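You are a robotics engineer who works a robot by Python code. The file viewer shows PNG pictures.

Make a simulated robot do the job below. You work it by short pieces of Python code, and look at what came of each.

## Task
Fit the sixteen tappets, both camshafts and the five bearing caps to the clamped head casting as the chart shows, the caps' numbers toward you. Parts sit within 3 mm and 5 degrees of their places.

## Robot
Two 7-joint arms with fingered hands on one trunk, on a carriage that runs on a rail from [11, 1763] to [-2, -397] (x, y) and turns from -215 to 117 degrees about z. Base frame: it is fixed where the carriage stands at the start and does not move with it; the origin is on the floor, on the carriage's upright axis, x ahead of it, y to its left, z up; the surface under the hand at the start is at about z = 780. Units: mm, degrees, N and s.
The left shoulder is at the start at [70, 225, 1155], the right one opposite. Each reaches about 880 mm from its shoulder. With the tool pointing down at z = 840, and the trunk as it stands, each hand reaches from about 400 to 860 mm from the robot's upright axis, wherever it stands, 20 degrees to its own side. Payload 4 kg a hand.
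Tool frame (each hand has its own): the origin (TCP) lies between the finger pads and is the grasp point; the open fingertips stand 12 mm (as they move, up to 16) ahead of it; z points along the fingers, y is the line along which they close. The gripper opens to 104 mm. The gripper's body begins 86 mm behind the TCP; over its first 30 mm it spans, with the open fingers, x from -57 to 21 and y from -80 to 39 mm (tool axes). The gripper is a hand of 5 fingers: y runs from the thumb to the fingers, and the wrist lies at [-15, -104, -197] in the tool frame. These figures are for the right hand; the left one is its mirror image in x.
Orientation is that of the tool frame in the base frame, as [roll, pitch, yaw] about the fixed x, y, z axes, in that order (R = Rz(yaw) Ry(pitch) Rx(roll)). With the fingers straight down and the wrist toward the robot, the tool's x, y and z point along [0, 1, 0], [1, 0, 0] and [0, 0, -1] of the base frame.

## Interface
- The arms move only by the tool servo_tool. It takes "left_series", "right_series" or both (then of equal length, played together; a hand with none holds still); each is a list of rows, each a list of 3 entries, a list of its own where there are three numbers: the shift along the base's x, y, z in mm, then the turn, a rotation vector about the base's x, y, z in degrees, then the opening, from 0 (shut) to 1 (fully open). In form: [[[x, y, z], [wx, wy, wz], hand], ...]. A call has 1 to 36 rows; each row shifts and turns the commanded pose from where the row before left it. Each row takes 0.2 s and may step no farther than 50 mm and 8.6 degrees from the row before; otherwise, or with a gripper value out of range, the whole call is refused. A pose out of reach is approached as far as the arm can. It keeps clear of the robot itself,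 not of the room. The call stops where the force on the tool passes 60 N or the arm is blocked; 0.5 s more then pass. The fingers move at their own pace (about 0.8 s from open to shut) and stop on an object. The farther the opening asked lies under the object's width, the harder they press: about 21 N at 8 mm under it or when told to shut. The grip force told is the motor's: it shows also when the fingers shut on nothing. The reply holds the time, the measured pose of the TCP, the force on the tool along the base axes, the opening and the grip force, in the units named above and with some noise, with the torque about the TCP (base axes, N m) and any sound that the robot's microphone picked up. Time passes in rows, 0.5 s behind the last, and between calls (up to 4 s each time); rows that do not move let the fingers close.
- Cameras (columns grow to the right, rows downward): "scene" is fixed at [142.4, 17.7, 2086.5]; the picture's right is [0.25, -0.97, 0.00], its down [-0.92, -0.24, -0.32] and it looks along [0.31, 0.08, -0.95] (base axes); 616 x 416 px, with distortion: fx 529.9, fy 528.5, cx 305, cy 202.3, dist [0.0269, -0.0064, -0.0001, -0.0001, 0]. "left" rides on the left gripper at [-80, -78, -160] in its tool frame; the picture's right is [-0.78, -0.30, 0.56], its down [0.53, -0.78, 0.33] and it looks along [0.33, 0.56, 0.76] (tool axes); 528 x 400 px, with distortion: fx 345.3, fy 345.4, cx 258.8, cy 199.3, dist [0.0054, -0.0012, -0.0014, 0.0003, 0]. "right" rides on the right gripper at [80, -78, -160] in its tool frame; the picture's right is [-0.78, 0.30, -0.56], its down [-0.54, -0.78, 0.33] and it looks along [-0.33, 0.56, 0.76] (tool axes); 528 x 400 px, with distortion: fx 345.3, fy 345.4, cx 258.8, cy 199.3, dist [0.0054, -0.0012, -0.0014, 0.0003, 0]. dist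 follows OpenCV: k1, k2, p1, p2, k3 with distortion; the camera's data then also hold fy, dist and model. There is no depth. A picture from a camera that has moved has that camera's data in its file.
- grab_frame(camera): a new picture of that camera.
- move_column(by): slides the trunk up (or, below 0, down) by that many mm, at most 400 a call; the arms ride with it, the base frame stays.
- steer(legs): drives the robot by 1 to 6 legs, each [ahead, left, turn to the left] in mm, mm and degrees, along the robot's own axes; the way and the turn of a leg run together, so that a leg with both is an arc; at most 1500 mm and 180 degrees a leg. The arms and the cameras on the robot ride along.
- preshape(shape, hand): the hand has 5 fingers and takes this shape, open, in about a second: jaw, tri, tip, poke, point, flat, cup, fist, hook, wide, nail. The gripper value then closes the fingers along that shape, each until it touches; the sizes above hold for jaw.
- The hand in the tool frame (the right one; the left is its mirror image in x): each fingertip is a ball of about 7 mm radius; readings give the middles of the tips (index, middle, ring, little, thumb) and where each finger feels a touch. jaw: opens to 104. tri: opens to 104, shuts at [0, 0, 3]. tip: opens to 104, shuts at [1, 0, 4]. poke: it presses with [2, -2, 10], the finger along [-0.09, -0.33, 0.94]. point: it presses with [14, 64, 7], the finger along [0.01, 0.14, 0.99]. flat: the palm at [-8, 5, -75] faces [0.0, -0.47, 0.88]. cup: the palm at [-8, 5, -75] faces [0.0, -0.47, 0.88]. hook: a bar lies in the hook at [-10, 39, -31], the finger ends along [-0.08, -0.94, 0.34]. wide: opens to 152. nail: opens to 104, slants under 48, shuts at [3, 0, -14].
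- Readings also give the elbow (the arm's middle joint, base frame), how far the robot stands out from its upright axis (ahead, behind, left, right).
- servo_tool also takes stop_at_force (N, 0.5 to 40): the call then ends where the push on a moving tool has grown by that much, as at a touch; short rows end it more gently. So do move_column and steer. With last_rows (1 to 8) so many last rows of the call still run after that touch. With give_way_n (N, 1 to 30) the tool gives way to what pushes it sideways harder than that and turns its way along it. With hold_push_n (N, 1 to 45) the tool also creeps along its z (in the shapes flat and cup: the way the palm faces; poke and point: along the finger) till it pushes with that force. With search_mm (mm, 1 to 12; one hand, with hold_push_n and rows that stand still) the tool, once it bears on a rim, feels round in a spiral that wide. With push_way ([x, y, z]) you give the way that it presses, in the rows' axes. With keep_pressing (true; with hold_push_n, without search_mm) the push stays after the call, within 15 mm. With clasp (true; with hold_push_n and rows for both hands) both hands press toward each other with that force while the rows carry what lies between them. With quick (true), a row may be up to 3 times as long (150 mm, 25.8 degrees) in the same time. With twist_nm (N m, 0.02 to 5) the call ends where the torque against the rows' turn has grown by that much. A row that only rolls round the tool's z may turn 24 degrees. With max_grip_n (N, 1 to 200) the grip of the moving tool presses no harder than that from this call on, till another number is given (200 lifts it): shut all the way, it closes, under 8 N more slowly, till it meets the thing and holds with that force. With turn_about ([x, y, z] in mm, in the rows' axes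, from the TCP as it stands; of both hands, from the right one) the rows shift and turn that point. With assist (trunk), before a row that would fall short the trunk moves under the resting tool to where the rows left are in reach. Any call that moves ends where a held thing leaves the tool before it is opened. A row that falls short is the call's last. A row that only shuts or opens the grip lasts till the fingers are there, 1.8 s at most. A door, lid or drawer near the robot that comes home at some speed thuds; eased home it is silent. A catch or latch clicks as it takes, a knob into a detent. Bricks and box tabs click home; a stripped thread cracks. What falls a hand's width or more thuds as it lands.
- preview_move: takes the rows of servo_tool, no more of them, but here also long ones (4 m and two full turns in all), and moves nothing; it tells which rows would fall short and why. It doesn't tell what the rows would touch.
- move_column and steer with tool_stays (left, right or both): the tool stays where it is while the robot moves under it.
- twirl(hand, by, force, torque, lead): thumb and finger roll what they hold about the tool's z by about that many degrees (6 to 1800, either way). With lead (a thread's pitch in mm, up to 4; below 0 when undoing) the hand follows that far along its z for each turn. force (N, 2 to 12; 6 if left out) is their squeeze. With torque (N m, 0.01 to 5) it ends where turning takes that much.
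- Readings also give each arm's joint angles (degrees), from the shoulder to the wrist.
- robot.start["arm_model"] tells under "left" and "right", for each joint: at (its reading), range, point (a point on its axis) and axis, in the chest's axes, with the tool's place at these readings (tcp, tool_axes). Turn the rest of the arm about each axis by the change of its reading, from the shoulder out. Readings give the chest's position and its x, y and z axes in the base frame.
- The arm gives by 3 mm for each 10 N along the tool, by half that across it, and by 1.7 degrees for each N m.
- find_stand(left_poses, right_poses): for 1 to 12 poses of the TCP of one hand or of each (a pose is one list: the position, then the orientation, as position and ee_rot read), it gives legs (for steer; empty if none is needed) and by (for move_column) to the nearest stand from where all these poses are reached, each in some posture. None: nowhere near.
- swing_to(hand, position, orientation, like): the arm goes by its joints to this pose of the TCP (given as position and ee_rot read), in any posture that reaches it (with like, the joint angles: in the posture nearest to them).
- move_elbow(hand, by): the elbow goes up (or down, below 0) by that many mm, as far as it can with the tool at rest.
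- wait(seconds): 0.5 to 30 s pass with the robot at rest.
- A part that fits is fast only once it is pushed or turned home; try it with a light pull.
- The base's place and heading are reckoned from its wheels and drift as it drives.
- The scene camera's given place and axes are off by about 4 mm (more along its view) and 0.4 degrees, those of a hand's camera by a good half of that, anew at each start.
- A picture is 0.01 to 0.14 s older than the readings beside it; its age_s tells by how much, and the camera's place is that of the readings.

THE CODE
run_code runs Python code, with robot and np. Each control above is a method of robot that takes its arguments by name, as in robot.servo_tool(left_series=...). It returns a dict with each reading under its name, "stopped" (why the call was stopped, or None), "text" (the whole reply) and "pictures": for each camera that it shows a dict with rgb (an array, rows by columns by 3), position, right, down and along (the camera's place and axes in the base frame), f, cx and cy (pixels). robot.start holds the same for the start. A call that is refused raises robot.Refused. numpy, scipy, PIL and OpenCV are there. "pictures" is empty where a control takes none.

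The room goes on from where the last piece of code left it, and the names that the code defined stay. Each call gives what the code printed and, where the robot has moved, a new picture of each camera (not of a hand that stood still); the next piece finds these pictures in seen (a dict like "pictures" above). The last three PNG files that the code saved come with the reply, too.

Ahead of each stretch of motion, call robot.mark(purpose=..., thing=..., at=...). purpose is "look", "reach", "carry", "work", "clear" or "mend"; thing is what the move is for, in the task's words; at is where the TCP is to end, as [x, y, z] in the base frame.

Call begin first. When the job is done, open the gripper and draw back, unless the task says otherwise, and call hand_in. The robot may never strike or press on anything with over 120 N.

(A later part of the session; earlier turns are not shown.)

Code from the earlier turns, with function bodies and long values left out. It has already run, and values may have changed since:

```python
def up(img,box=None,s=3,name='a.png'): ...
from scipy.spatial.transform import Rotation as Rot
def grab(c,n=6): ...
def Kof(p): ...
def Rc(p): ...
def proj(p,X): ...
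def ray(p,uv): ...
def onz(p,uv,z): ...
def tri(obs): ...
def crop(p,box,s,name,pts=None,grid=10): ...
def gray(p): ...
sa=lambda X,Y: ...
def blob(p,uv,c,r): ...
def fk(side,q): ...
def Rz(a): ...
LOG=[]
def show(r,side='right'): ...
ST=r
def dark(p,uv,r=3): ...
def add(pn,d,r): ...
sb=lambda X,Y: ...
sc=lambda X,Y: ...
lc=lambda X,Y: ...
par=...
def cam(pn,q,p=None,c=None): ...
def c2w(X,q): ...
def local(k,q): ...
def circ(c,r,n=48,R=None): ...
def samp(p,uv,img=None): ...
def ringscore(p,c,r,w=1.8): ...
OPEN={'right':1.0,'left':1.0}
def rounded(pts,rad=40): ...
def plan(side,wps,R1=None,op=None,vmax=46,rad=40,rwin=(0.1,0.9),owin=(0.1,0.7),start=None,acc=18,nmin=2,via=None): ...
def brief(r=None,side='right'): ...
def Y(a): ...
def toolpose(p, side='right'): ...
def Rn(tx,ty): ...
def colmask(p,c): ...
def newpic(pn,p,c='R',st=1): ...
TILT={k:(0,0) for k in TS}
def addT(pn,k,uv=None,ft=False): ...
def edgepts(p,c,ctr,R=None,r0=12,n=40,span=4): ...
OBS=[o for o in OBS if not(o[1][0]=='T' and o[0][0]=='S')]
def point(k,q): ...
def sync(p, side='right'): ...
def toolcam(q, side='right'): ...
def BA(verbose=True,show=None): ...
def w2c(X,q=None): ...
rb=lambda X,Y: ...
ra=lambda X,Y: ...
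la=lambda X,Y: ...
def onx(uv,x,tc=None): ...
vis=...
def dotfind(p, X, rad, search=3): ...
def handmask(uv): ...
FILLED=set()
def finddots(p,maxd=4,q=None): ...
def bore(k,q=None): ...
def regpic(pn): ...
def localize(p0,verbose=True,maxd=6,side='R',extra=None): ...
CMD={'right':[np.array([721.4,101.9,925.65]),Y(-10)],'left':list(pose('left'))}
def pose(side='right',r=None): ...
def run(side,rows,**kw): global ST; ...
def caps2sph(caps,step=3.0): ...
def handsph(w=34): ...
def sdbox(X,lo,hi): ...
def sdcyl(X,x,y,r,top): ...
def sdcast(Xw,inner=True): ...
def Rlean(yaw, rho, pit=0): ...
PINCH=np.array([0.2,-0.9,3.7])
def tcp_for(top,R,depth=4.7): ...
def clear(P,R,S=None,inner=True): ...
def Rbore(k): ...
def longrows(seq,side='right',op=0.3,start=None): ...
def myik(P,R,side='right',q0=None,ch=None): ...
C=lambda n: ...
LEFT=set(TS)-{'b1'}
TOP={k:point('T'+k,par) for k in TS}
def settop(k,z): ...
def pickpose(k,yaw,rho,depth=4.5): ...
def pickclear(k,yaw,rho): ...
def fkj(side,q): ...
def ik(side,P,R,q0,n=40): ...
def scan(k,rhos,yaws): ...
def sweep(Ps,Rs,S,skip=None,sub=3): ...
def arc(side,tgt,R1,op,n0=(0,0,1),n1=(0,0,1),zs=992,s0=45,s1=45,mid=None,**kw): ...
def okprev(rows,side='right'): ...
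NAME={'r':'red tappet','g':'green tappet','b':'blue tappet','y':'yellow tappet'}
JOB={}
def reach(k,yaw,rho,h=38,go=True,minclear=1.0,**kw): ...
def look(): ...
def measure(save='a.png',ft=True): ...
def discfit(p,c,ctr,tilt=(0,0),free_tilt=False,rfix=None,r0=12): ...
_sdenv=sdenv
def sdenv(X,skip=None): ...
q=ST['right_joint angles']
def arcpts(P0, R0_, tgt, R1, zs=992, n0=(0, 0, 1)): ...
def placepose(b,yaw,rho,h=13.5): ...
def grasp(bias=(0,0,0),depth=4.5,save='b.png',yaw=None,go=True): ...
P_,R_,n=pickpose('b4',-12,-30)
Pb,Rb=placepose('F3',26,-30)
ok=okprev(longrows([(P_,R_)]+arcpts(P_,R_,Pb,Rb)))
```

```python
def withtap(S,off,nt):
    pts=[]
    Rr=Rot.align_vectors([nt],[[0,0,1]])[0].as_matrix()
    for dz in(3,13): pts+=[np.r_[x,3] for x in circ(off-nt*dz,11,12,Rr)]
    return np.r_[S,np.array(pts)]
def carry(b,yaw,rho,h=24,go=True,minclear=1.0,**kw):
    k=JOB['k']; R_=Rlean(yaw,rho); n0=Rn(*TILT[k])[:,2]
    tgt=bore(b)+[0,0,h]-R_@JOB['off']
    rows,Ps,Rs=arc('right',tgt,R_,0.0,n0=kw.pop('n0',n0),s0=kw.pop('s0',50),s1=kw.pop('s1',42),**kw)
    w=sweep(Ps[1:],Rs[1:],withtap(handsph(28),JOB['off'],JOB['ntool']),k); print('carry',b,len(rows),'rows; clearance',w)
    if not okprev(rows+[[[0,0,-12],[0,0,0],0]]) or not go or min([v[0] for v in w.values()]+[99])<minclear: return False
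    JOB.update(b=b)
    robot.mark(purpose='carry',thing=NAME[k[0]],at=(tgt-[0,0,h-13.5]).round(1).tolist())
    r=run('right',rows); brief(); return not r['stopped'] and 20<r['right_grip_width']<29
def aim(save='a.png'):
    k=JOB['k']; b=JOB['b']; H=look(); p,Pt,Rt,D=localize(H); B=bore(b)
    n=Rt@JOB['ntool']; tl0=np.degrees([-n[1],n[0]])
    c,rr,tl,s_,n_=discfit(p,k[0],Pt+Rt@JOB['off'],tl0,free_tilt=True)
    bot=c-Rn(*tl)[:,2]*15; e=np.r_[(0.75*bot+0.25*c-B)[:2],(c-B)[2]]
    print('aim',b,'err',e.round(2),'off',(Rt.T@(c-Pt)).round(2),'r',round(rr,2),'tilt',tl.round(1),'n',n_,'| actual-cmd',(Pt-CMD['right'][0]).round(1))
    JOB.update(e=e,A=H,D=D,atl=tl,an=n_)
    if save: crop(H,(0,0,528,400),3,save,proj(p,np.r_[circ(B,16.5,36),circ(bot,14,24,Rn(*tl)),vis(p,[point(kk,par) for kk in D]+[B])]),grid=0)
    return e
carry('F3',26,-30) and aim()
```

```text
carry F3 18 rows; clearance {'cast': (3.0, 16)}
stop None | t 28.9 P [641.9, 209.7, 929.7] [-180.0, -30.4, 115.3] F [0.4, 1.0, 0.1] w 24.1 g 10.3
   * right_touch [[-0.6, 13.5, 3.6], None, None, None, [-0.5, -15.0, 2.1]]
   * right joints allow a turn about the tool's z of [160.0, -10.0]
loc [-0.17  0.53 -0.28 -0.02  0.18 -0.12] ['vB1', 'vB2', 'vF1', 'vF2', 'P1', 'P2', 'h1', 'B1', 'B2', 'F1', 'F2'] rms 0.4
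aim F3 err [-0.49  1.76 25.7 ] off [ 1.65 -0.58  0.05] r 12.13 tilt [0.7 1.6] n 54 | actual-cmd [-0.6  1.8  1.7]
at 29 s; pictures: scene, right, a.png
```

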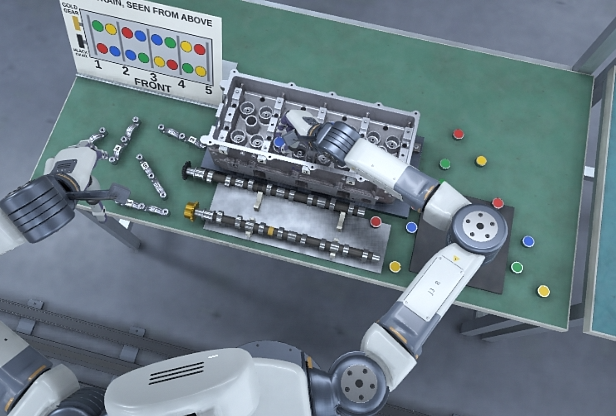

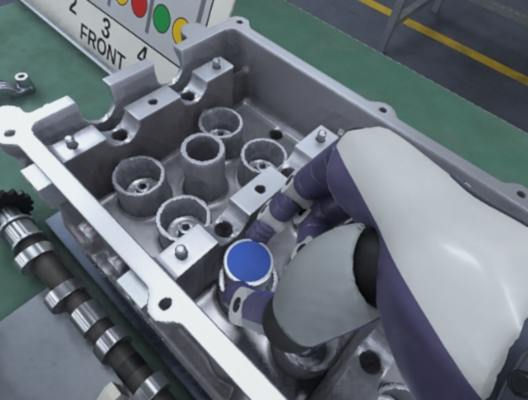

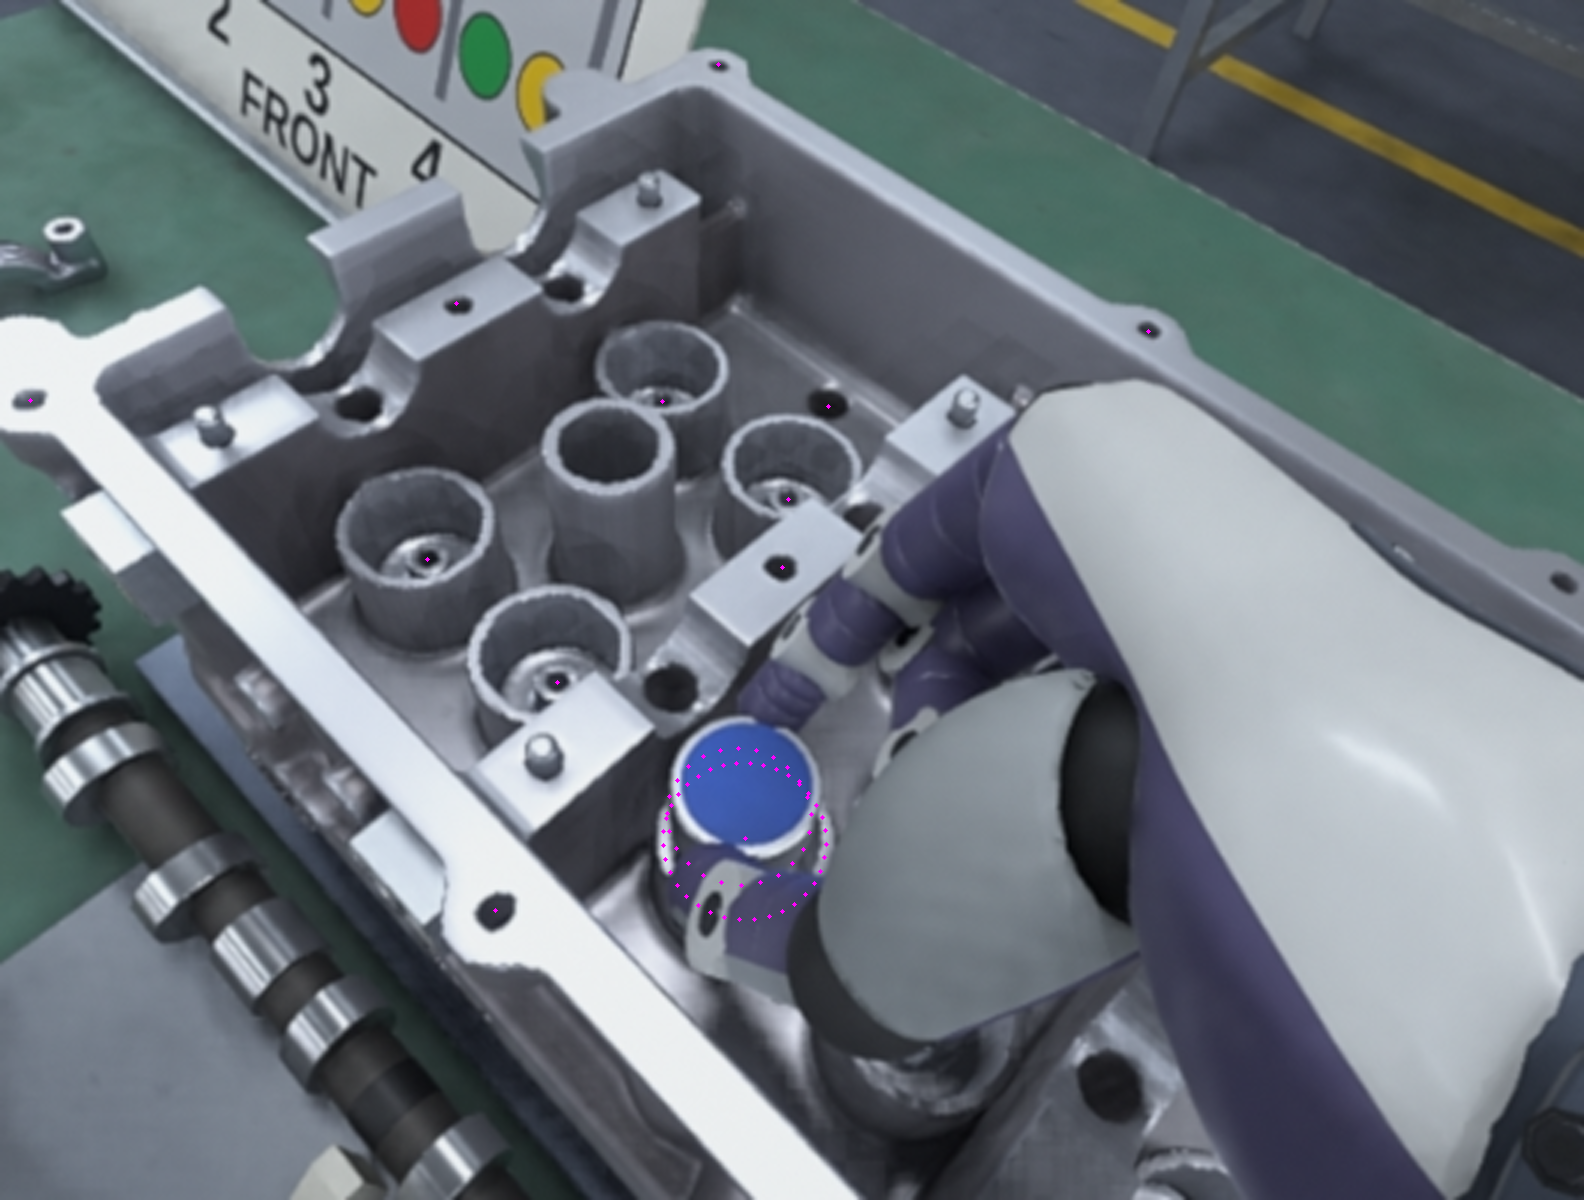

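```python
def addview(nm,H,D):
    newpic(nm,H)
    for k,v in D.items(): OBS.append((nm,k,v))
addview('A1',JOB['A'],JOB['D']); sd=BA(False); print({k:round(float(par[k]),2) for k in('cx','cy','cz','cyaw','p','a','b','zv','zr','R0_','R1_','R2_','R3_','R4_','R5_')})
def insert(hend=13.2):
    e=JOB['e']; dz=-(e[2]-hend); first=-max(1.0,min(5,e[2]-19))
    rest=dz-first; n=int(np.ceil(-rest/4))
    rows=[[[-e[0],-e[1],first],[0,0,0],0]]+[[[0,0,rest/n],[0,0,0],0]]*n+[[[0,0,0],[0,0,0],0]]
    r=run('right',rows,stop_at_force=3); print('insert:',(r['stopped'] or 'free')[:24],r['right_position'],r['right_contact_force'],r['right_grip_width'])
    k=JOB['k']; H=look(); p,Pt,Rt,D=localize(H,False); B=bore(JOB['b'])
    c,rr,tl,s_,n_=discfit(p,k[0],Pt+Rt@JOB['off'],JOB['atl'],free_tilt=True)
    print('  in: top vs bore',(c-B).round(2),'tilt',tl.round(1),'r',round(rr,2),'dots',len(D)); JOB.update(I=H,ie=c-B,itl=tl)
    return c-B,tl
def seated(p,b,col):
    B=bore(b); c,rr,tl,s_,n_=discfit(p,col,B+[0,0,4.3],free_tilt=True)
    print('  seated?',b,'top vs bore',(c-B).round(2),'tilt',tl.round(1),'r',round(rr,2),'n',n_); return c-B,tl,rr,n_
def release(op=0.305,up=16,save='b.png'):
    k=JOB['k']; robot.mark(purpose='clear',thing=NAME[k[0]],at=(CMD['right'][0]+[0,0,up]).round(1).tolist())
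    r=run('right',[[[0,0,0],[0,0,0],op],[[0,0,up*.3],[0,0,0],op],[[0,0,up*.7],[0,0,0],op]],); brief()
    FILLED.add(JOB['b']); H=look(); p,Pt,Rt,D=localize(H,False); JOB['Z']=H
    if save: crop(H,(160,190,330,370),5,save,proj(p,circ(bore(JOB['b']),16.5,36)),grid=0)
    e,tl,rr,n_=seated(p,JOB['b'],k[0]); return np.hypot(*e[:2])<2.6 and np.hypot(*tl)<4.5
aim(None); e,tl=insert()
if np.hypot(*e[:2])<1.4 and e[2]<15.3: print(release())
```

```text
{'cx': 680.27, 'cy': 132.09, 'cz': 930.83, 'cyaw': -0.24, 'p': 106.97, 'a': 39.54, 'b': 23.95, 'zv': -37.42, 'zr': 11.39, 'R0_': 0.3, 'R1_': 0.59, 'R2_': 3.12, 'R3_': -0.26, 'R4_': 0.02, 'R5_': 0.05}
loc [-0.2   0.15 -0.03  0.02  0.08 -0.05] ['vB1', 'vB2', 'vF1', 'vF2', 'P1', 'P2', 'h1', 'B1', 'B2', 'F1', 'F2'] rms 0.17
aim F3 err [-0.74  1.4  26.  ] off [ 1.72 -0.54  0.09] r 12.13 tilt [0.7 1.4] n 54 | actual-cmd [-0.6  1.5  1.9]
insert: free [641.5, 209.4, 917.8] [0.2, 0.8, 0.2] 23.7
  in: top vs bore [-1.000e-02 -4.800e-01  1.445e+01] tilt [1.4 1.3] r 12.11 dots 9
stop None | t 31.9 P [642.7, 208.8, 933.8] [-180.0, -30.4, 115.3] F [-0.4, -0.1, 0.5] w 32.8 g 0.0
   * right joints allow a turn about the tool's z of [150.0, -10.0]
  seated? F3 top vs bore [ 0.62 -0.07  4.3 ] tilt [ 1.2 -0.9] r 12.01 n 49
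True
at 32 s; pictures: scene, right, b.png
```

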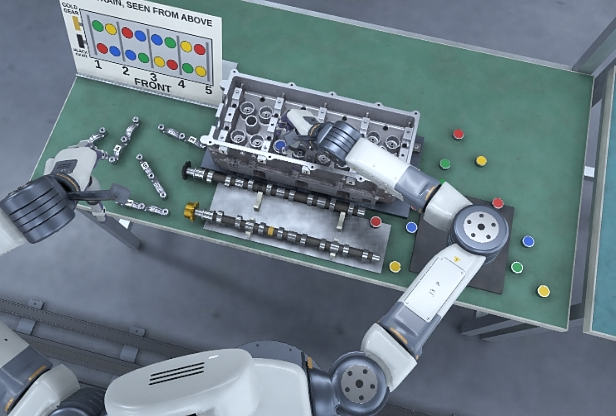

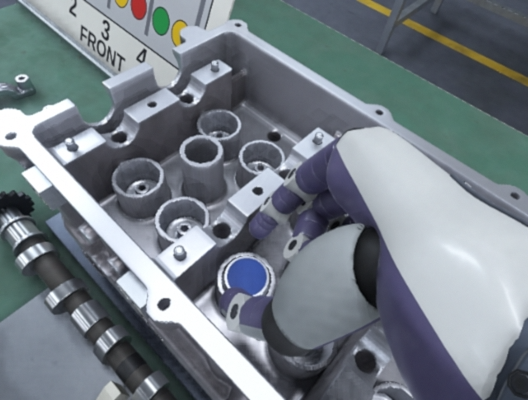

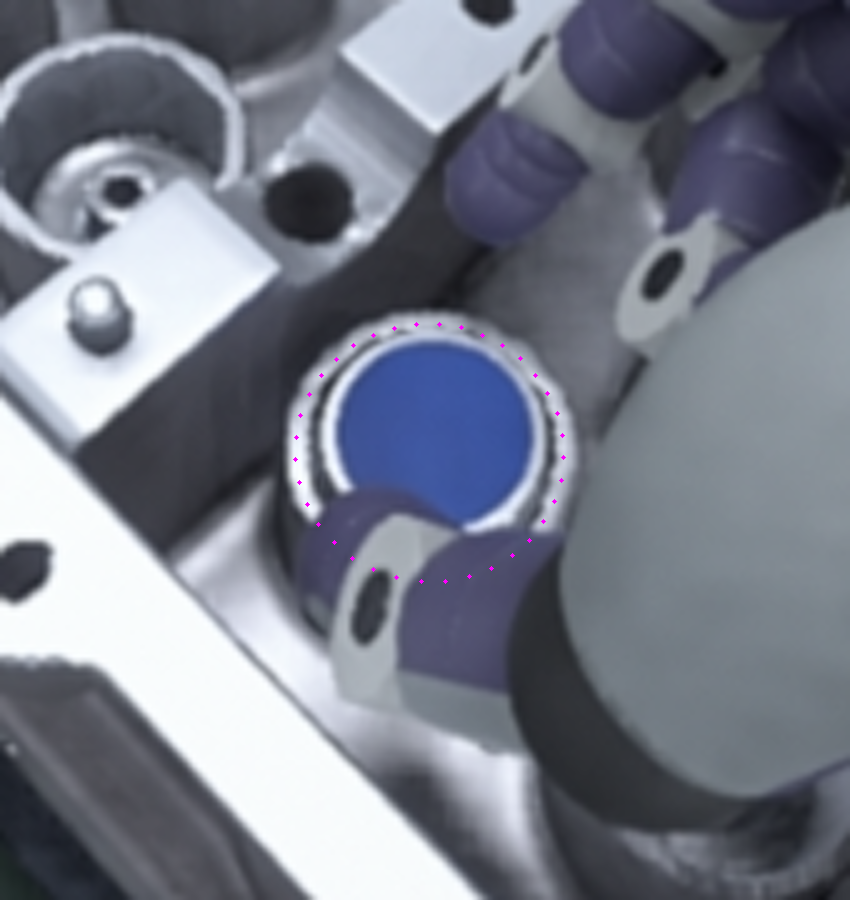

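```python
def reach(k,yaw,rho,b,yawb,h=38,go=True,minclear=1.0,**kw):
    P_,R_,n=pickpose(k,yaw,rho); tgt=P_+n*h
    rows,Ps,Rs=arc('right',tgt,R_,0.41,n1=n,s1=kw.pop('s1',25),s0=kw.pop('s0',32),**kw)
    w=sweep(Ps,Rs,handsph(35),k); print('reach',k,len(rows),'rows; clearance',w)
    Pb,Rb=placepose(b,yawb,rho)
    more=longrows([(P_-[0,0,3],R_)]+arcpts(P_,R_,Pb,Rb),start=(tgt,R_))
    if not okprev(rows+more) or not go or min([v[0] for v in w.values()]+[99])<minclear: return False
    JOB.clear(); JOB.update(k=k,yaw=yaw,rho=rho,b=b,yawb=yawb)
    robot.mark(purpose='reach',thing=NAME[k[0]],at=P_.round(1).tolist())
    r=run('right',rows); brief(); print('  q',r['right_joint angles'],'elbow',r['right_elbow'])
    return not r['stopped'] and np.linalg.norm(pose()[0]-tgt)<3
def brief(r=None,side='right'):
    r=r or ST
    print('stop',r['stopped'],'| t',r['time'],'P',r[side+'_position'],r[side+'_ee_rot'],'F',r[side+'_contact_force'],'w',r[side+'_grip_width'],'g',r[side+'_grasp_force'])
    for k in r:
        if k not in robot.start and 'allow' not in k: print('   *',k,r[k])
reach('r3',0,-30,'F1',26) and measure()
```

```text
reach r3 14 rows; clearance {'cast': (4.0, 0), 'plate': (13.1, 13)}
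stop None | t 35.1 P [613.6, -142.5, 837.2] [-178.6, -17.6, 88.9] F [-0.4, 0.7, -0.8] w 41.9 g 0.1
  q [81.2, 94.7, -105.1, 109.7, -118.6, 31.0, -120.3] elbow [270.3, -382.4, 1150.5]
meas r3 c [ 613.7 -149.4  800.7] vs prior [0.8 0.6 0. ] r 11.72 tilt [-12.4   1.1] sd 0.07 53 | actual-cmd [-0.5  1.6  1. ]
at 35 s; pictures: scene, right, a.png
```

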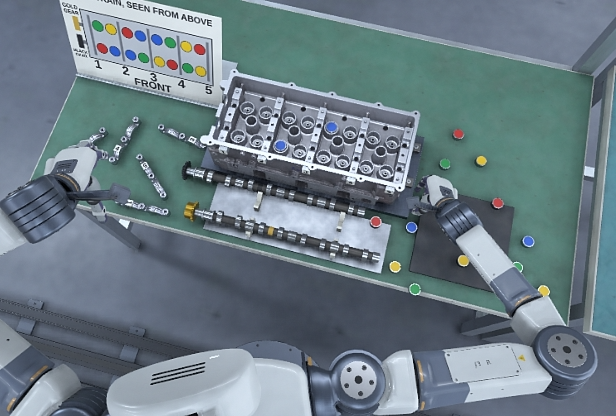

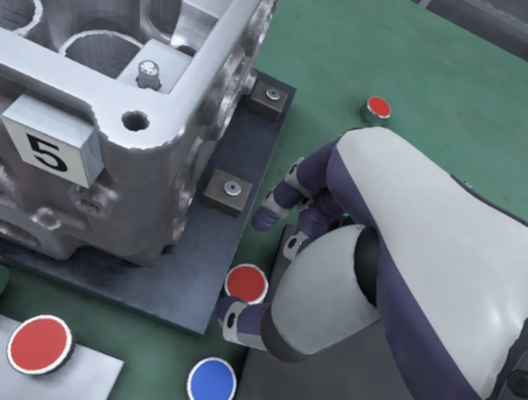

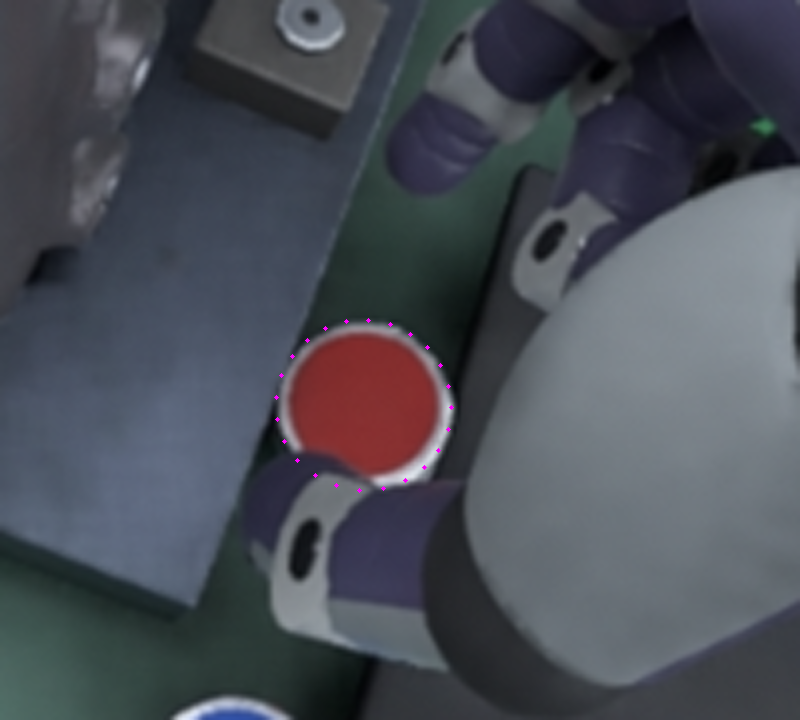

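```python
def place(hend=12.6,save='b.png'):
    if np.hypot(*JOB['e'][:2])>4.5 or np.hypot(*JOB['atl'])>5 or len(JOB['D'])<3 or JOB['an']<35: print('check first'); return False
    e,tl=insert(hend)
    if np.hypot(*e[:2])<1.4 and e[2]<15.3 and np.hypot(*tl)<6: return release(save=save)
    print('not released'); return False
def level():
    # hand attitude that sets the held tappet upright, nearest to the planned one
    R_=Rlean(JOB['yawb'],JOB['rho']); n=R_@JOB['ntool']; a=np.degrees(np.arccos(n[2]))
    return a
if grasp():
    print('tilt in hand',level())
    if level()<3: carry(JOB['b'],JOB['yawb'],JOB['rho'],n0=(0,0,1)) and aim()
```

```text
stop None | t 37.8 P [614.1, -152.3, 799.7] [-178.6, -17.6, 88.9] F [-1.1, -0.1, -0.1] w 23.5 g 10.2
   * right_touch [[0.6, 11.3, 3.8], None, None, None, [0.6, -16.5, 3.3]]
held True off [ 2.61 -2.15  0.03] r 11.8 tilt [-12.5  -0.2] n 60 moved [-1.4 -0.4  0.1] tips [1.3, 16.0, 4.2] [0.3, -22.1, 2.2]
tilt in hand 1.5341349881223627
carry F1 18 rows; clearance {'cast': (1.3, 16), 'plate': (7.0, 0)}
stop None | t 41.9 P [642.9, 317.4, 928.9] [-179.4, -30.5, 115.2] F [-0.5, -0.1, -0.5] w 23.5 g 10.1
   * right_touch [[0.0, 12.0, 4.5], None, None, None, [1.0, -16.3, 3.5]]
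loc [-0.79 -1.14  0.24 -0.   -0.01  0.05] ['P1', 'B1', 'F1'] rms 0.13
aim F1 err [-1.89  1.13 25.24] off [ 2.54 -1.85 -0.01] r 11.83 tilt [0.2 0.2] n 60 | actual-cmd [-2.2  1.   1.2]
at 42 s; pictures: scene, right, b.png, a.png
```

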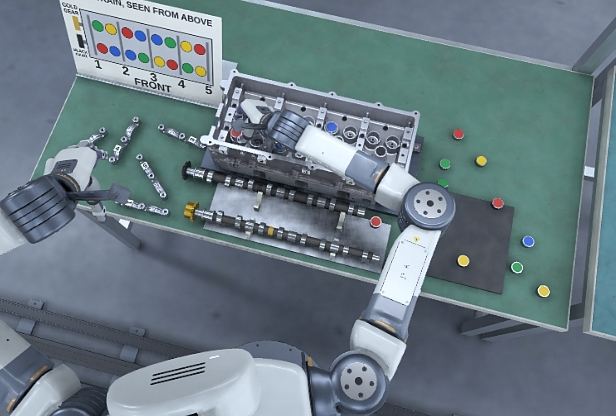

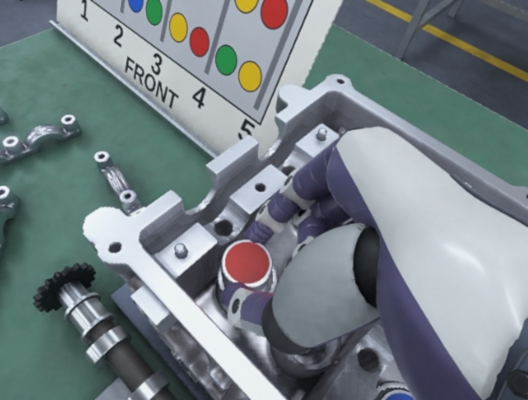

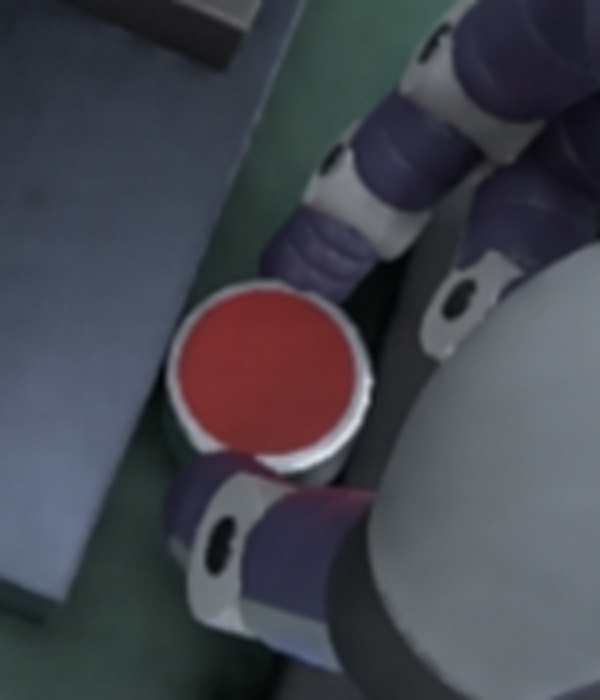

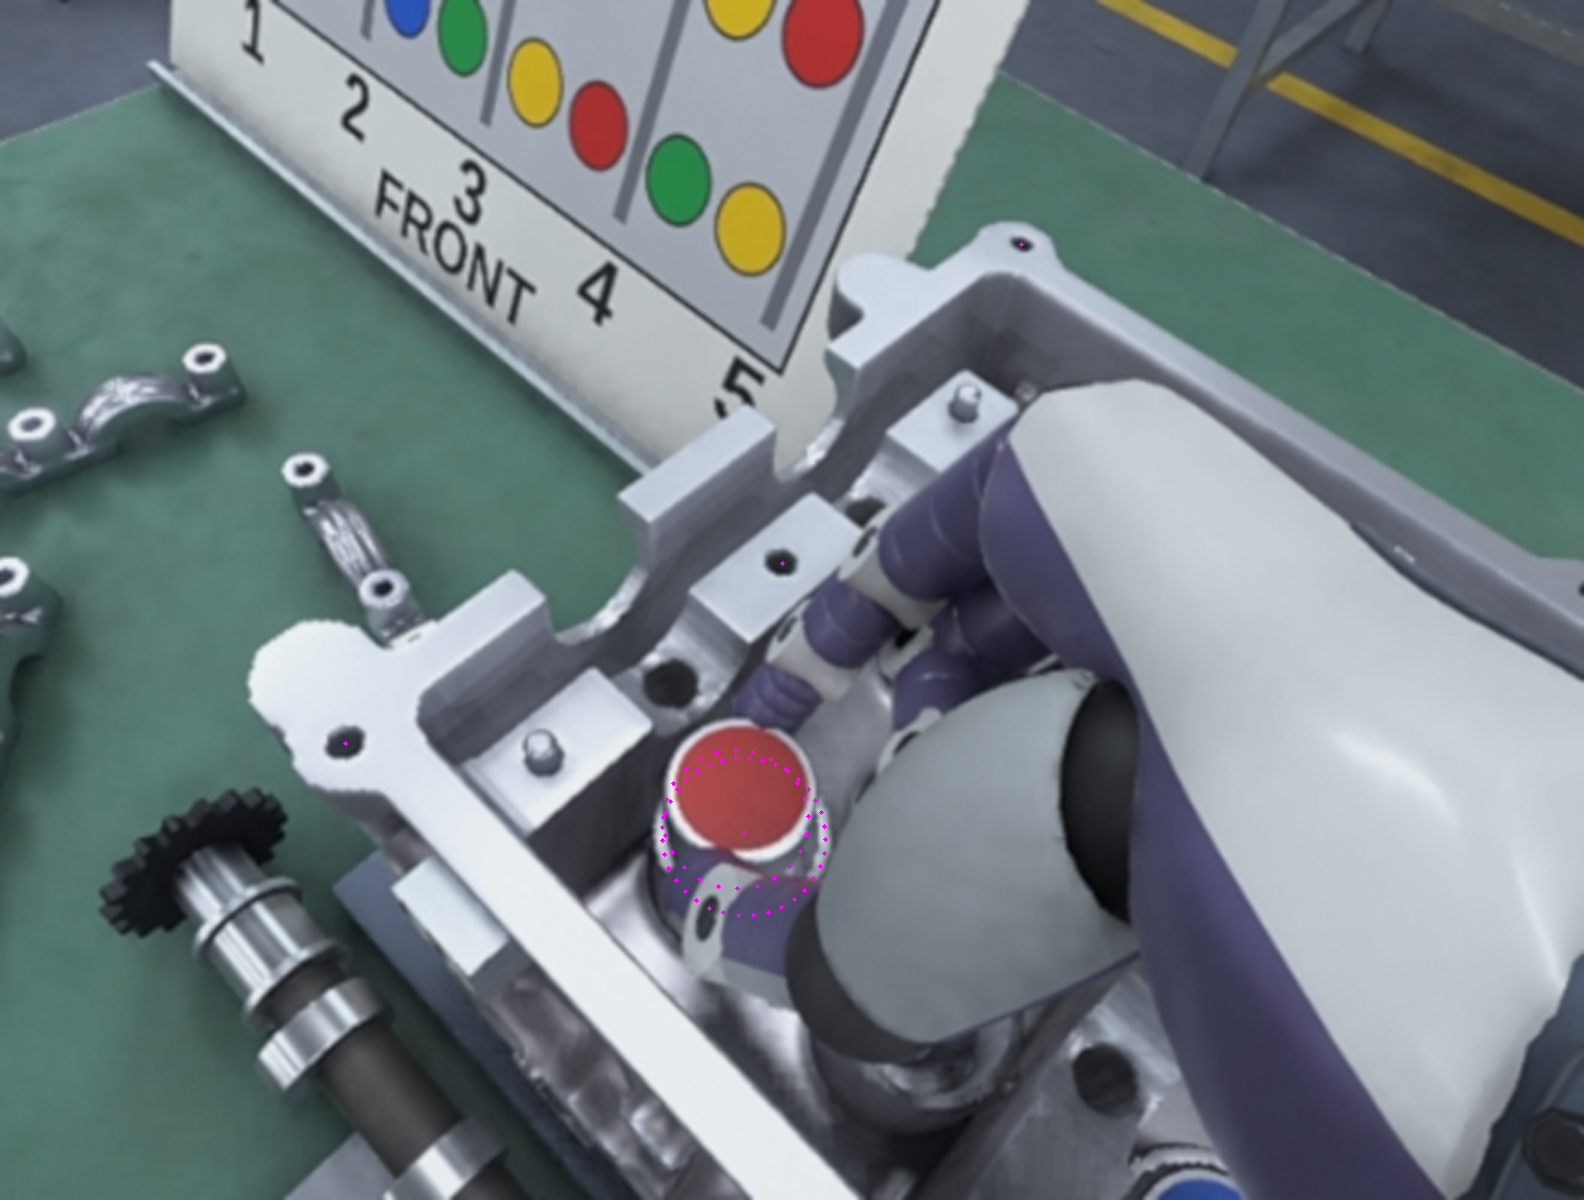

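```python
addview('A2',JOB['A'],JOB['D'])
add('A2',dict(c4b=(68,119.3),c4m=(10.3,141.3),c3b=(101.3,156.2),c3m=(127,195.7)),3.6)
def adapt(g=0.7):
    H=JOB['A']; p,Pt,Rt,D=localize(H,False)
    if len(D)>=3: CMD['right'][0]=CMD['right'][0]+g*(Pt-CMD['right'][0])
adapt(); print(place())
```

```text
resync [-1.4  1.3  1.9]
insert: stopped in row 4 (right  [643.4, 316.4, 918.2] [1.0, -0.8, 0.6] 23.5
  in: top vs bore [ 0.32  0.11 14.54] tilt [0.7 0.4] r 11.78 dots 3
stop None | t 44.9 P [644.4, 314.7, 934.0] [-179.3, -30.4, 115.1] F [0.8, -0.5, 0.3] w 33.2 g 0.1
  seated? F1 top vs bore [-0.06 -0.01  4.3 ] tilt [ 1.  -2.1] r 11.67 n 45
True
at 45 s; pictures: scene, right, b.png
```

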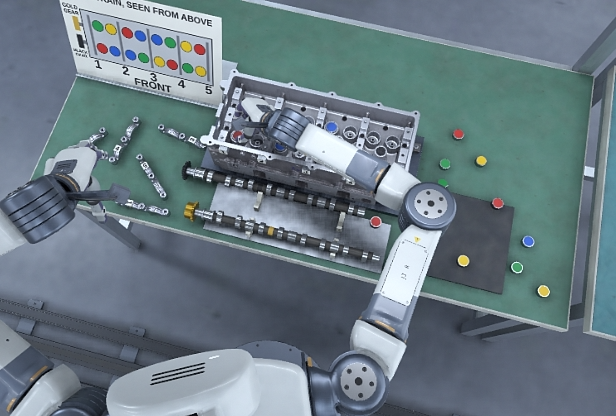

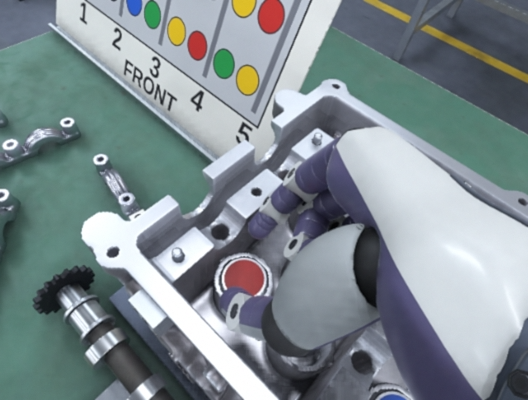

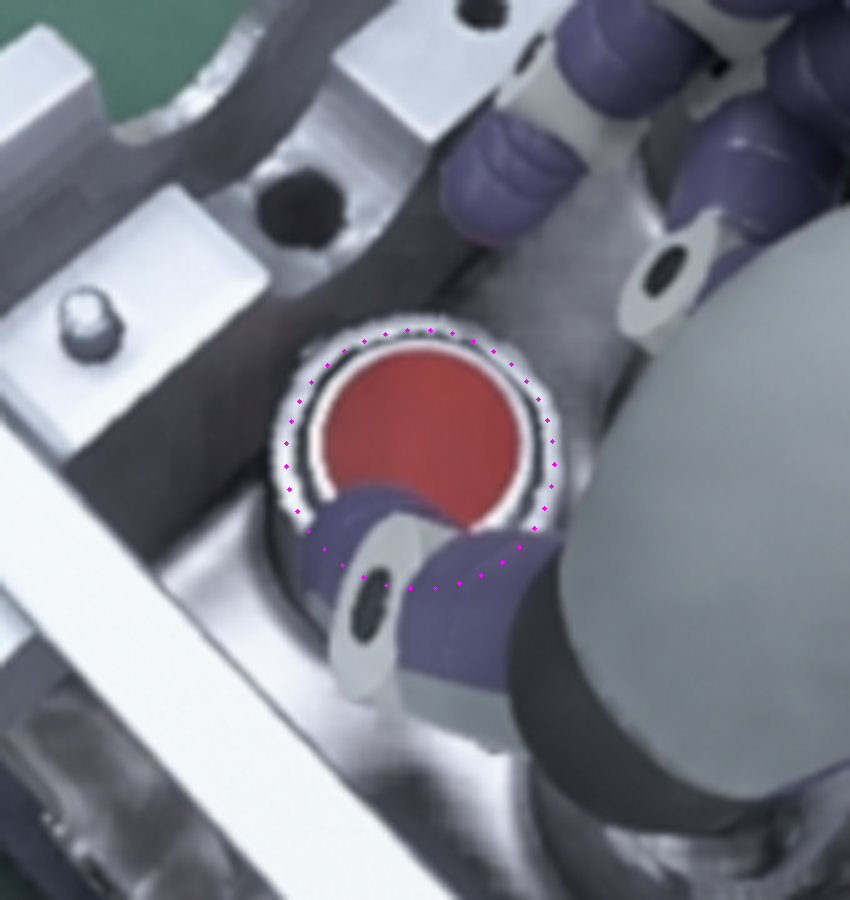

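```python
print('chart foot',onz(C('S0'),[(76,75),(215,109)],781).round(0).tolist(),onz(C('A2'),[(51,22),(210,155)],781).round(0).tolist())
print('red dot',tri([(C('S0'),(198.7,48.5)),(C('L1'),(340.2,19)),(C('A2'),(274,11))]))
print('yellow dot',tri([(C('S0'),(200,70.7)),(C('L1'),(353,53.8)),(C('A2'),(249.7,76))]))
def insert(hend=13.3):
    e=JOB['e']; dz=-(e[2]-hend); first=-max(1.0,min(5,e[2]-19))
    rest=dz-first; n=int(np.ceil(-rest/4))
    rows=[[[-e[0],-e[1],first],[0,0,0],0]]+[[[0,0,rest/n],[0,0,0],0]]*n+[[[0,0,0],[0,0,0],0]]
    want=CMD['right'][0]+[-e[0],-e[1],dz]
    r=run('right',rows,stop_at_force=3); print('insert:',(r['stopped'] or 'free')[:24],r['right_position'],r['right_contact_force'],r['right_grip_width'])
    k=JOB['k']; H=look(); p,Pt,Rt,D=localize(H,False); B=bore(JOB['b'])
    if r['stopped'] and len(D)>=3: CMD['right'][0]=np.r_[(want[:2]+Pt[:2])/2,Pt[2]]
    c,rr,tl,s_,n_=discfit(p,k[0],Pt+Rt@JOB['off'],JOB['atl'],free_tilt=True)
    print('  in: top vs bore',(c-B).round(2),'tilt',tl.round(1),'r',round(rr,2),'dots',len(D)); JOB.update(I=H,ie=c-B,itl=tl)
    return c-B,tl
def place(hend=13.3,save='b.png'):
    if np.hypot(*JOB['e'][:2])>4.5 or np.hypot(*JOB['atl'])>5 or len(JOB['D'])<3 or JOB['an']<35: print('check first'); return False
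    adapt(); e,tl=insert(hend)
    if np.hypot(*e[:2])<1.4 and e[2]<15.5 and np.hypot(*tl)<6: return release(save=save)
    print('not released'); return False
reach('b3',-30,30,'F2',-26) and measure()
```

```text
chart foot [[761.0, 836.0, 781.0], [756.0, 431.0, 781.0]] [[765.0, 847.0, 781.0], [761.0, 484.0, 781.0]]
red dot (array([834.78111719, 470.59292381, 935.85204991]), [array([0.4, 0.2]), array([-0.5,  0.2]), array([ 0.1, -0.3])])
yellow dot (array([806.51072668, 470.18746283, 879.00346848]), [array([ 0.1, -0. ]), array([-0.1, -0.1]), array([-0.3,  0.2])])
reach b3 23 rows; clearance {'cast': (1.0, 0)}
stop None | t 50.1 P [592.0, -437.2, 832.1] [179.8, 29.6, 59.2] F [0.0, -0.8, -0.8] w 41.8 g 0.0
  q [81.9, 95.5, -106.9, 92.1, -140.7, 67.8, -119.4] elbow [264.1, -383.8, 1146.5]
meas b3 c [ 589.2 -436.3  796.8] vs prior [-0.5  1.5  0. ] r 11.9 tilt [-0.2  0.2] sd 0.08 60 | actual-cmd [ 1.2 -1.  -1.1]
at 50 s; pictures: scene, right, a.png
```

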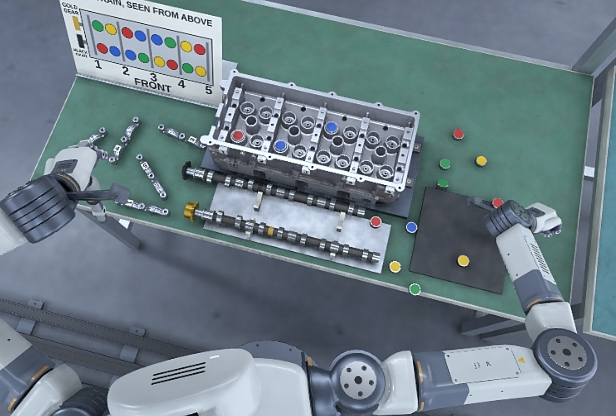

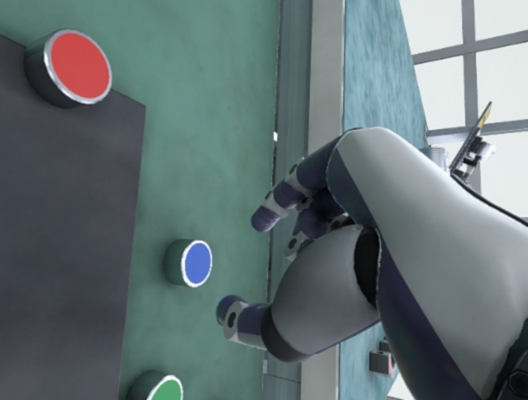

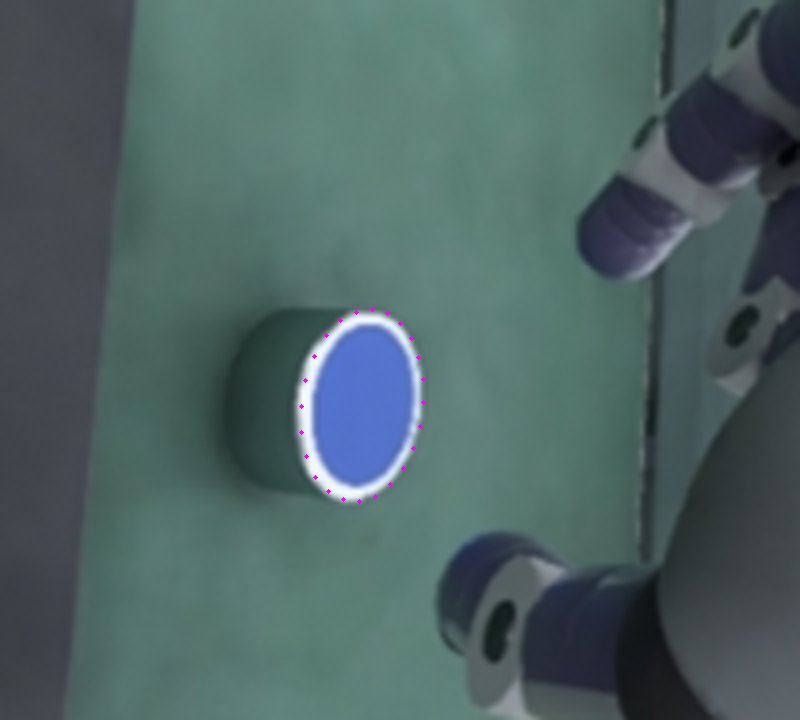

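```python
def measure(save='a.png',ft=True):
    k=JOB['k']; H=look(); p=cam(None,par,H,'R'); Pt,Rt=toolpose(H)
    c,rr,tl,s_,n=discfit(p,k[0],TOP[k],TILT[k],free_tilt=ft)
    d=c-p['position']; d/=np.linalg.norm(d); Wt=np.array([1/1.2**2,1/1.2**2,1/0.7**2])
    c=c+d*(((TOP[k]-c)*Wt)@d)/((d*Wt)@d)
    print('meas',k,'c',c.round(1),'vs prior',(c-TOP[k]).round(1),'r',round(rr,2),'tilt',tl.round(1),'sd',round(s_,2),n,'| actual-cmd',(Pt-CMD['right'][0]).round(1))
    JOB.update(c=c,Pt=Pt,Rt=Rt,H=H,r=rr,tl=tl,sd=s_)
    if save: uv=proj(p,c)[0].astype(int); crop(H,(max(uv[0]-90,0),max(uv[1]-100,0),min(uv[0]+110,528),min(uv[1]+80,400)),4,save,proj(p,np.r_[circ(c,14,24,Rn(*tl)),circ(c-Rn(*tl)[:,2]*16,14,24,Rn(*tl))]),grid=0)
    return np.linalg.norm(c-TOP[k])<4 and n>35 and np.hypot(*(tl-TILT[k]))<4
_sdenv2=sdenv
def sdenv(X,skip=None):
    D=_sdenv2(X,skip); xs=758+np.clip(X[:,2]-781,0,None)*0.49
    D['chart']=np.maximum.reduce([(xs-X[:,0])*0.9,425-X[:,1],X[:,2]-1030]); return D
if measure('c.png') and grasp():
    print('tilt in hand',level())
    if level()<3: carry(JOB['b'],JOB['yawb'],JOB['rho']) and aim()
```

```text
meas b3 c [ 589.1 -436.8  796.4] vs prior [-0.5  1.  -0.4] r 11.89 tilt [-0.2  0.2] sd 0.08 59 | actual-cmd [ 1.2 -1.  -1.1]
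stop None | t 52.5 P [590.1, -434.7, 796.8] [179.8, 29.7, 59.2] F [-0.3, -0.1, -0.1] w 24.5 g 10.0
   * right_touch [[1.3, 11.8, 3.5], None, None, None, [0.0, -14.9, 2.3]]
held True off [-2.32 -1.08  0.56] r 11.92 tilt [-0.3  0.2] n 53 moved [-0.4  0.1  0.5] tips [-0.1, 18.1, 4.3] [-0.9, -21.7, 3.7]
tilt in hand 0.7089608546458525
carry F2 23 rows; clearance {'cast': (4.3, 21)}
stop None | t 57.6 P [643.5, 270.0, 929.6] [179.7, 29.7, 63.0] F [-0.8, 1.1, 0.4] w 23.7 g 9.4
   * right_touch [[0.8, 13.1, 3.5], None, None, None, [0.1, -14.6, 2.9]]
few dots ['P1']
aim F2 err [ 1.82 -0.44 24.97] off [-2.07 -0.29  0.42] r 12.09 tilt [ 0.  -0.2] n 46 | actual-cmd [ 1.  -0.4  1. ]
at 58 s; pictures: scene, right, c.png, b.png, a.png
```

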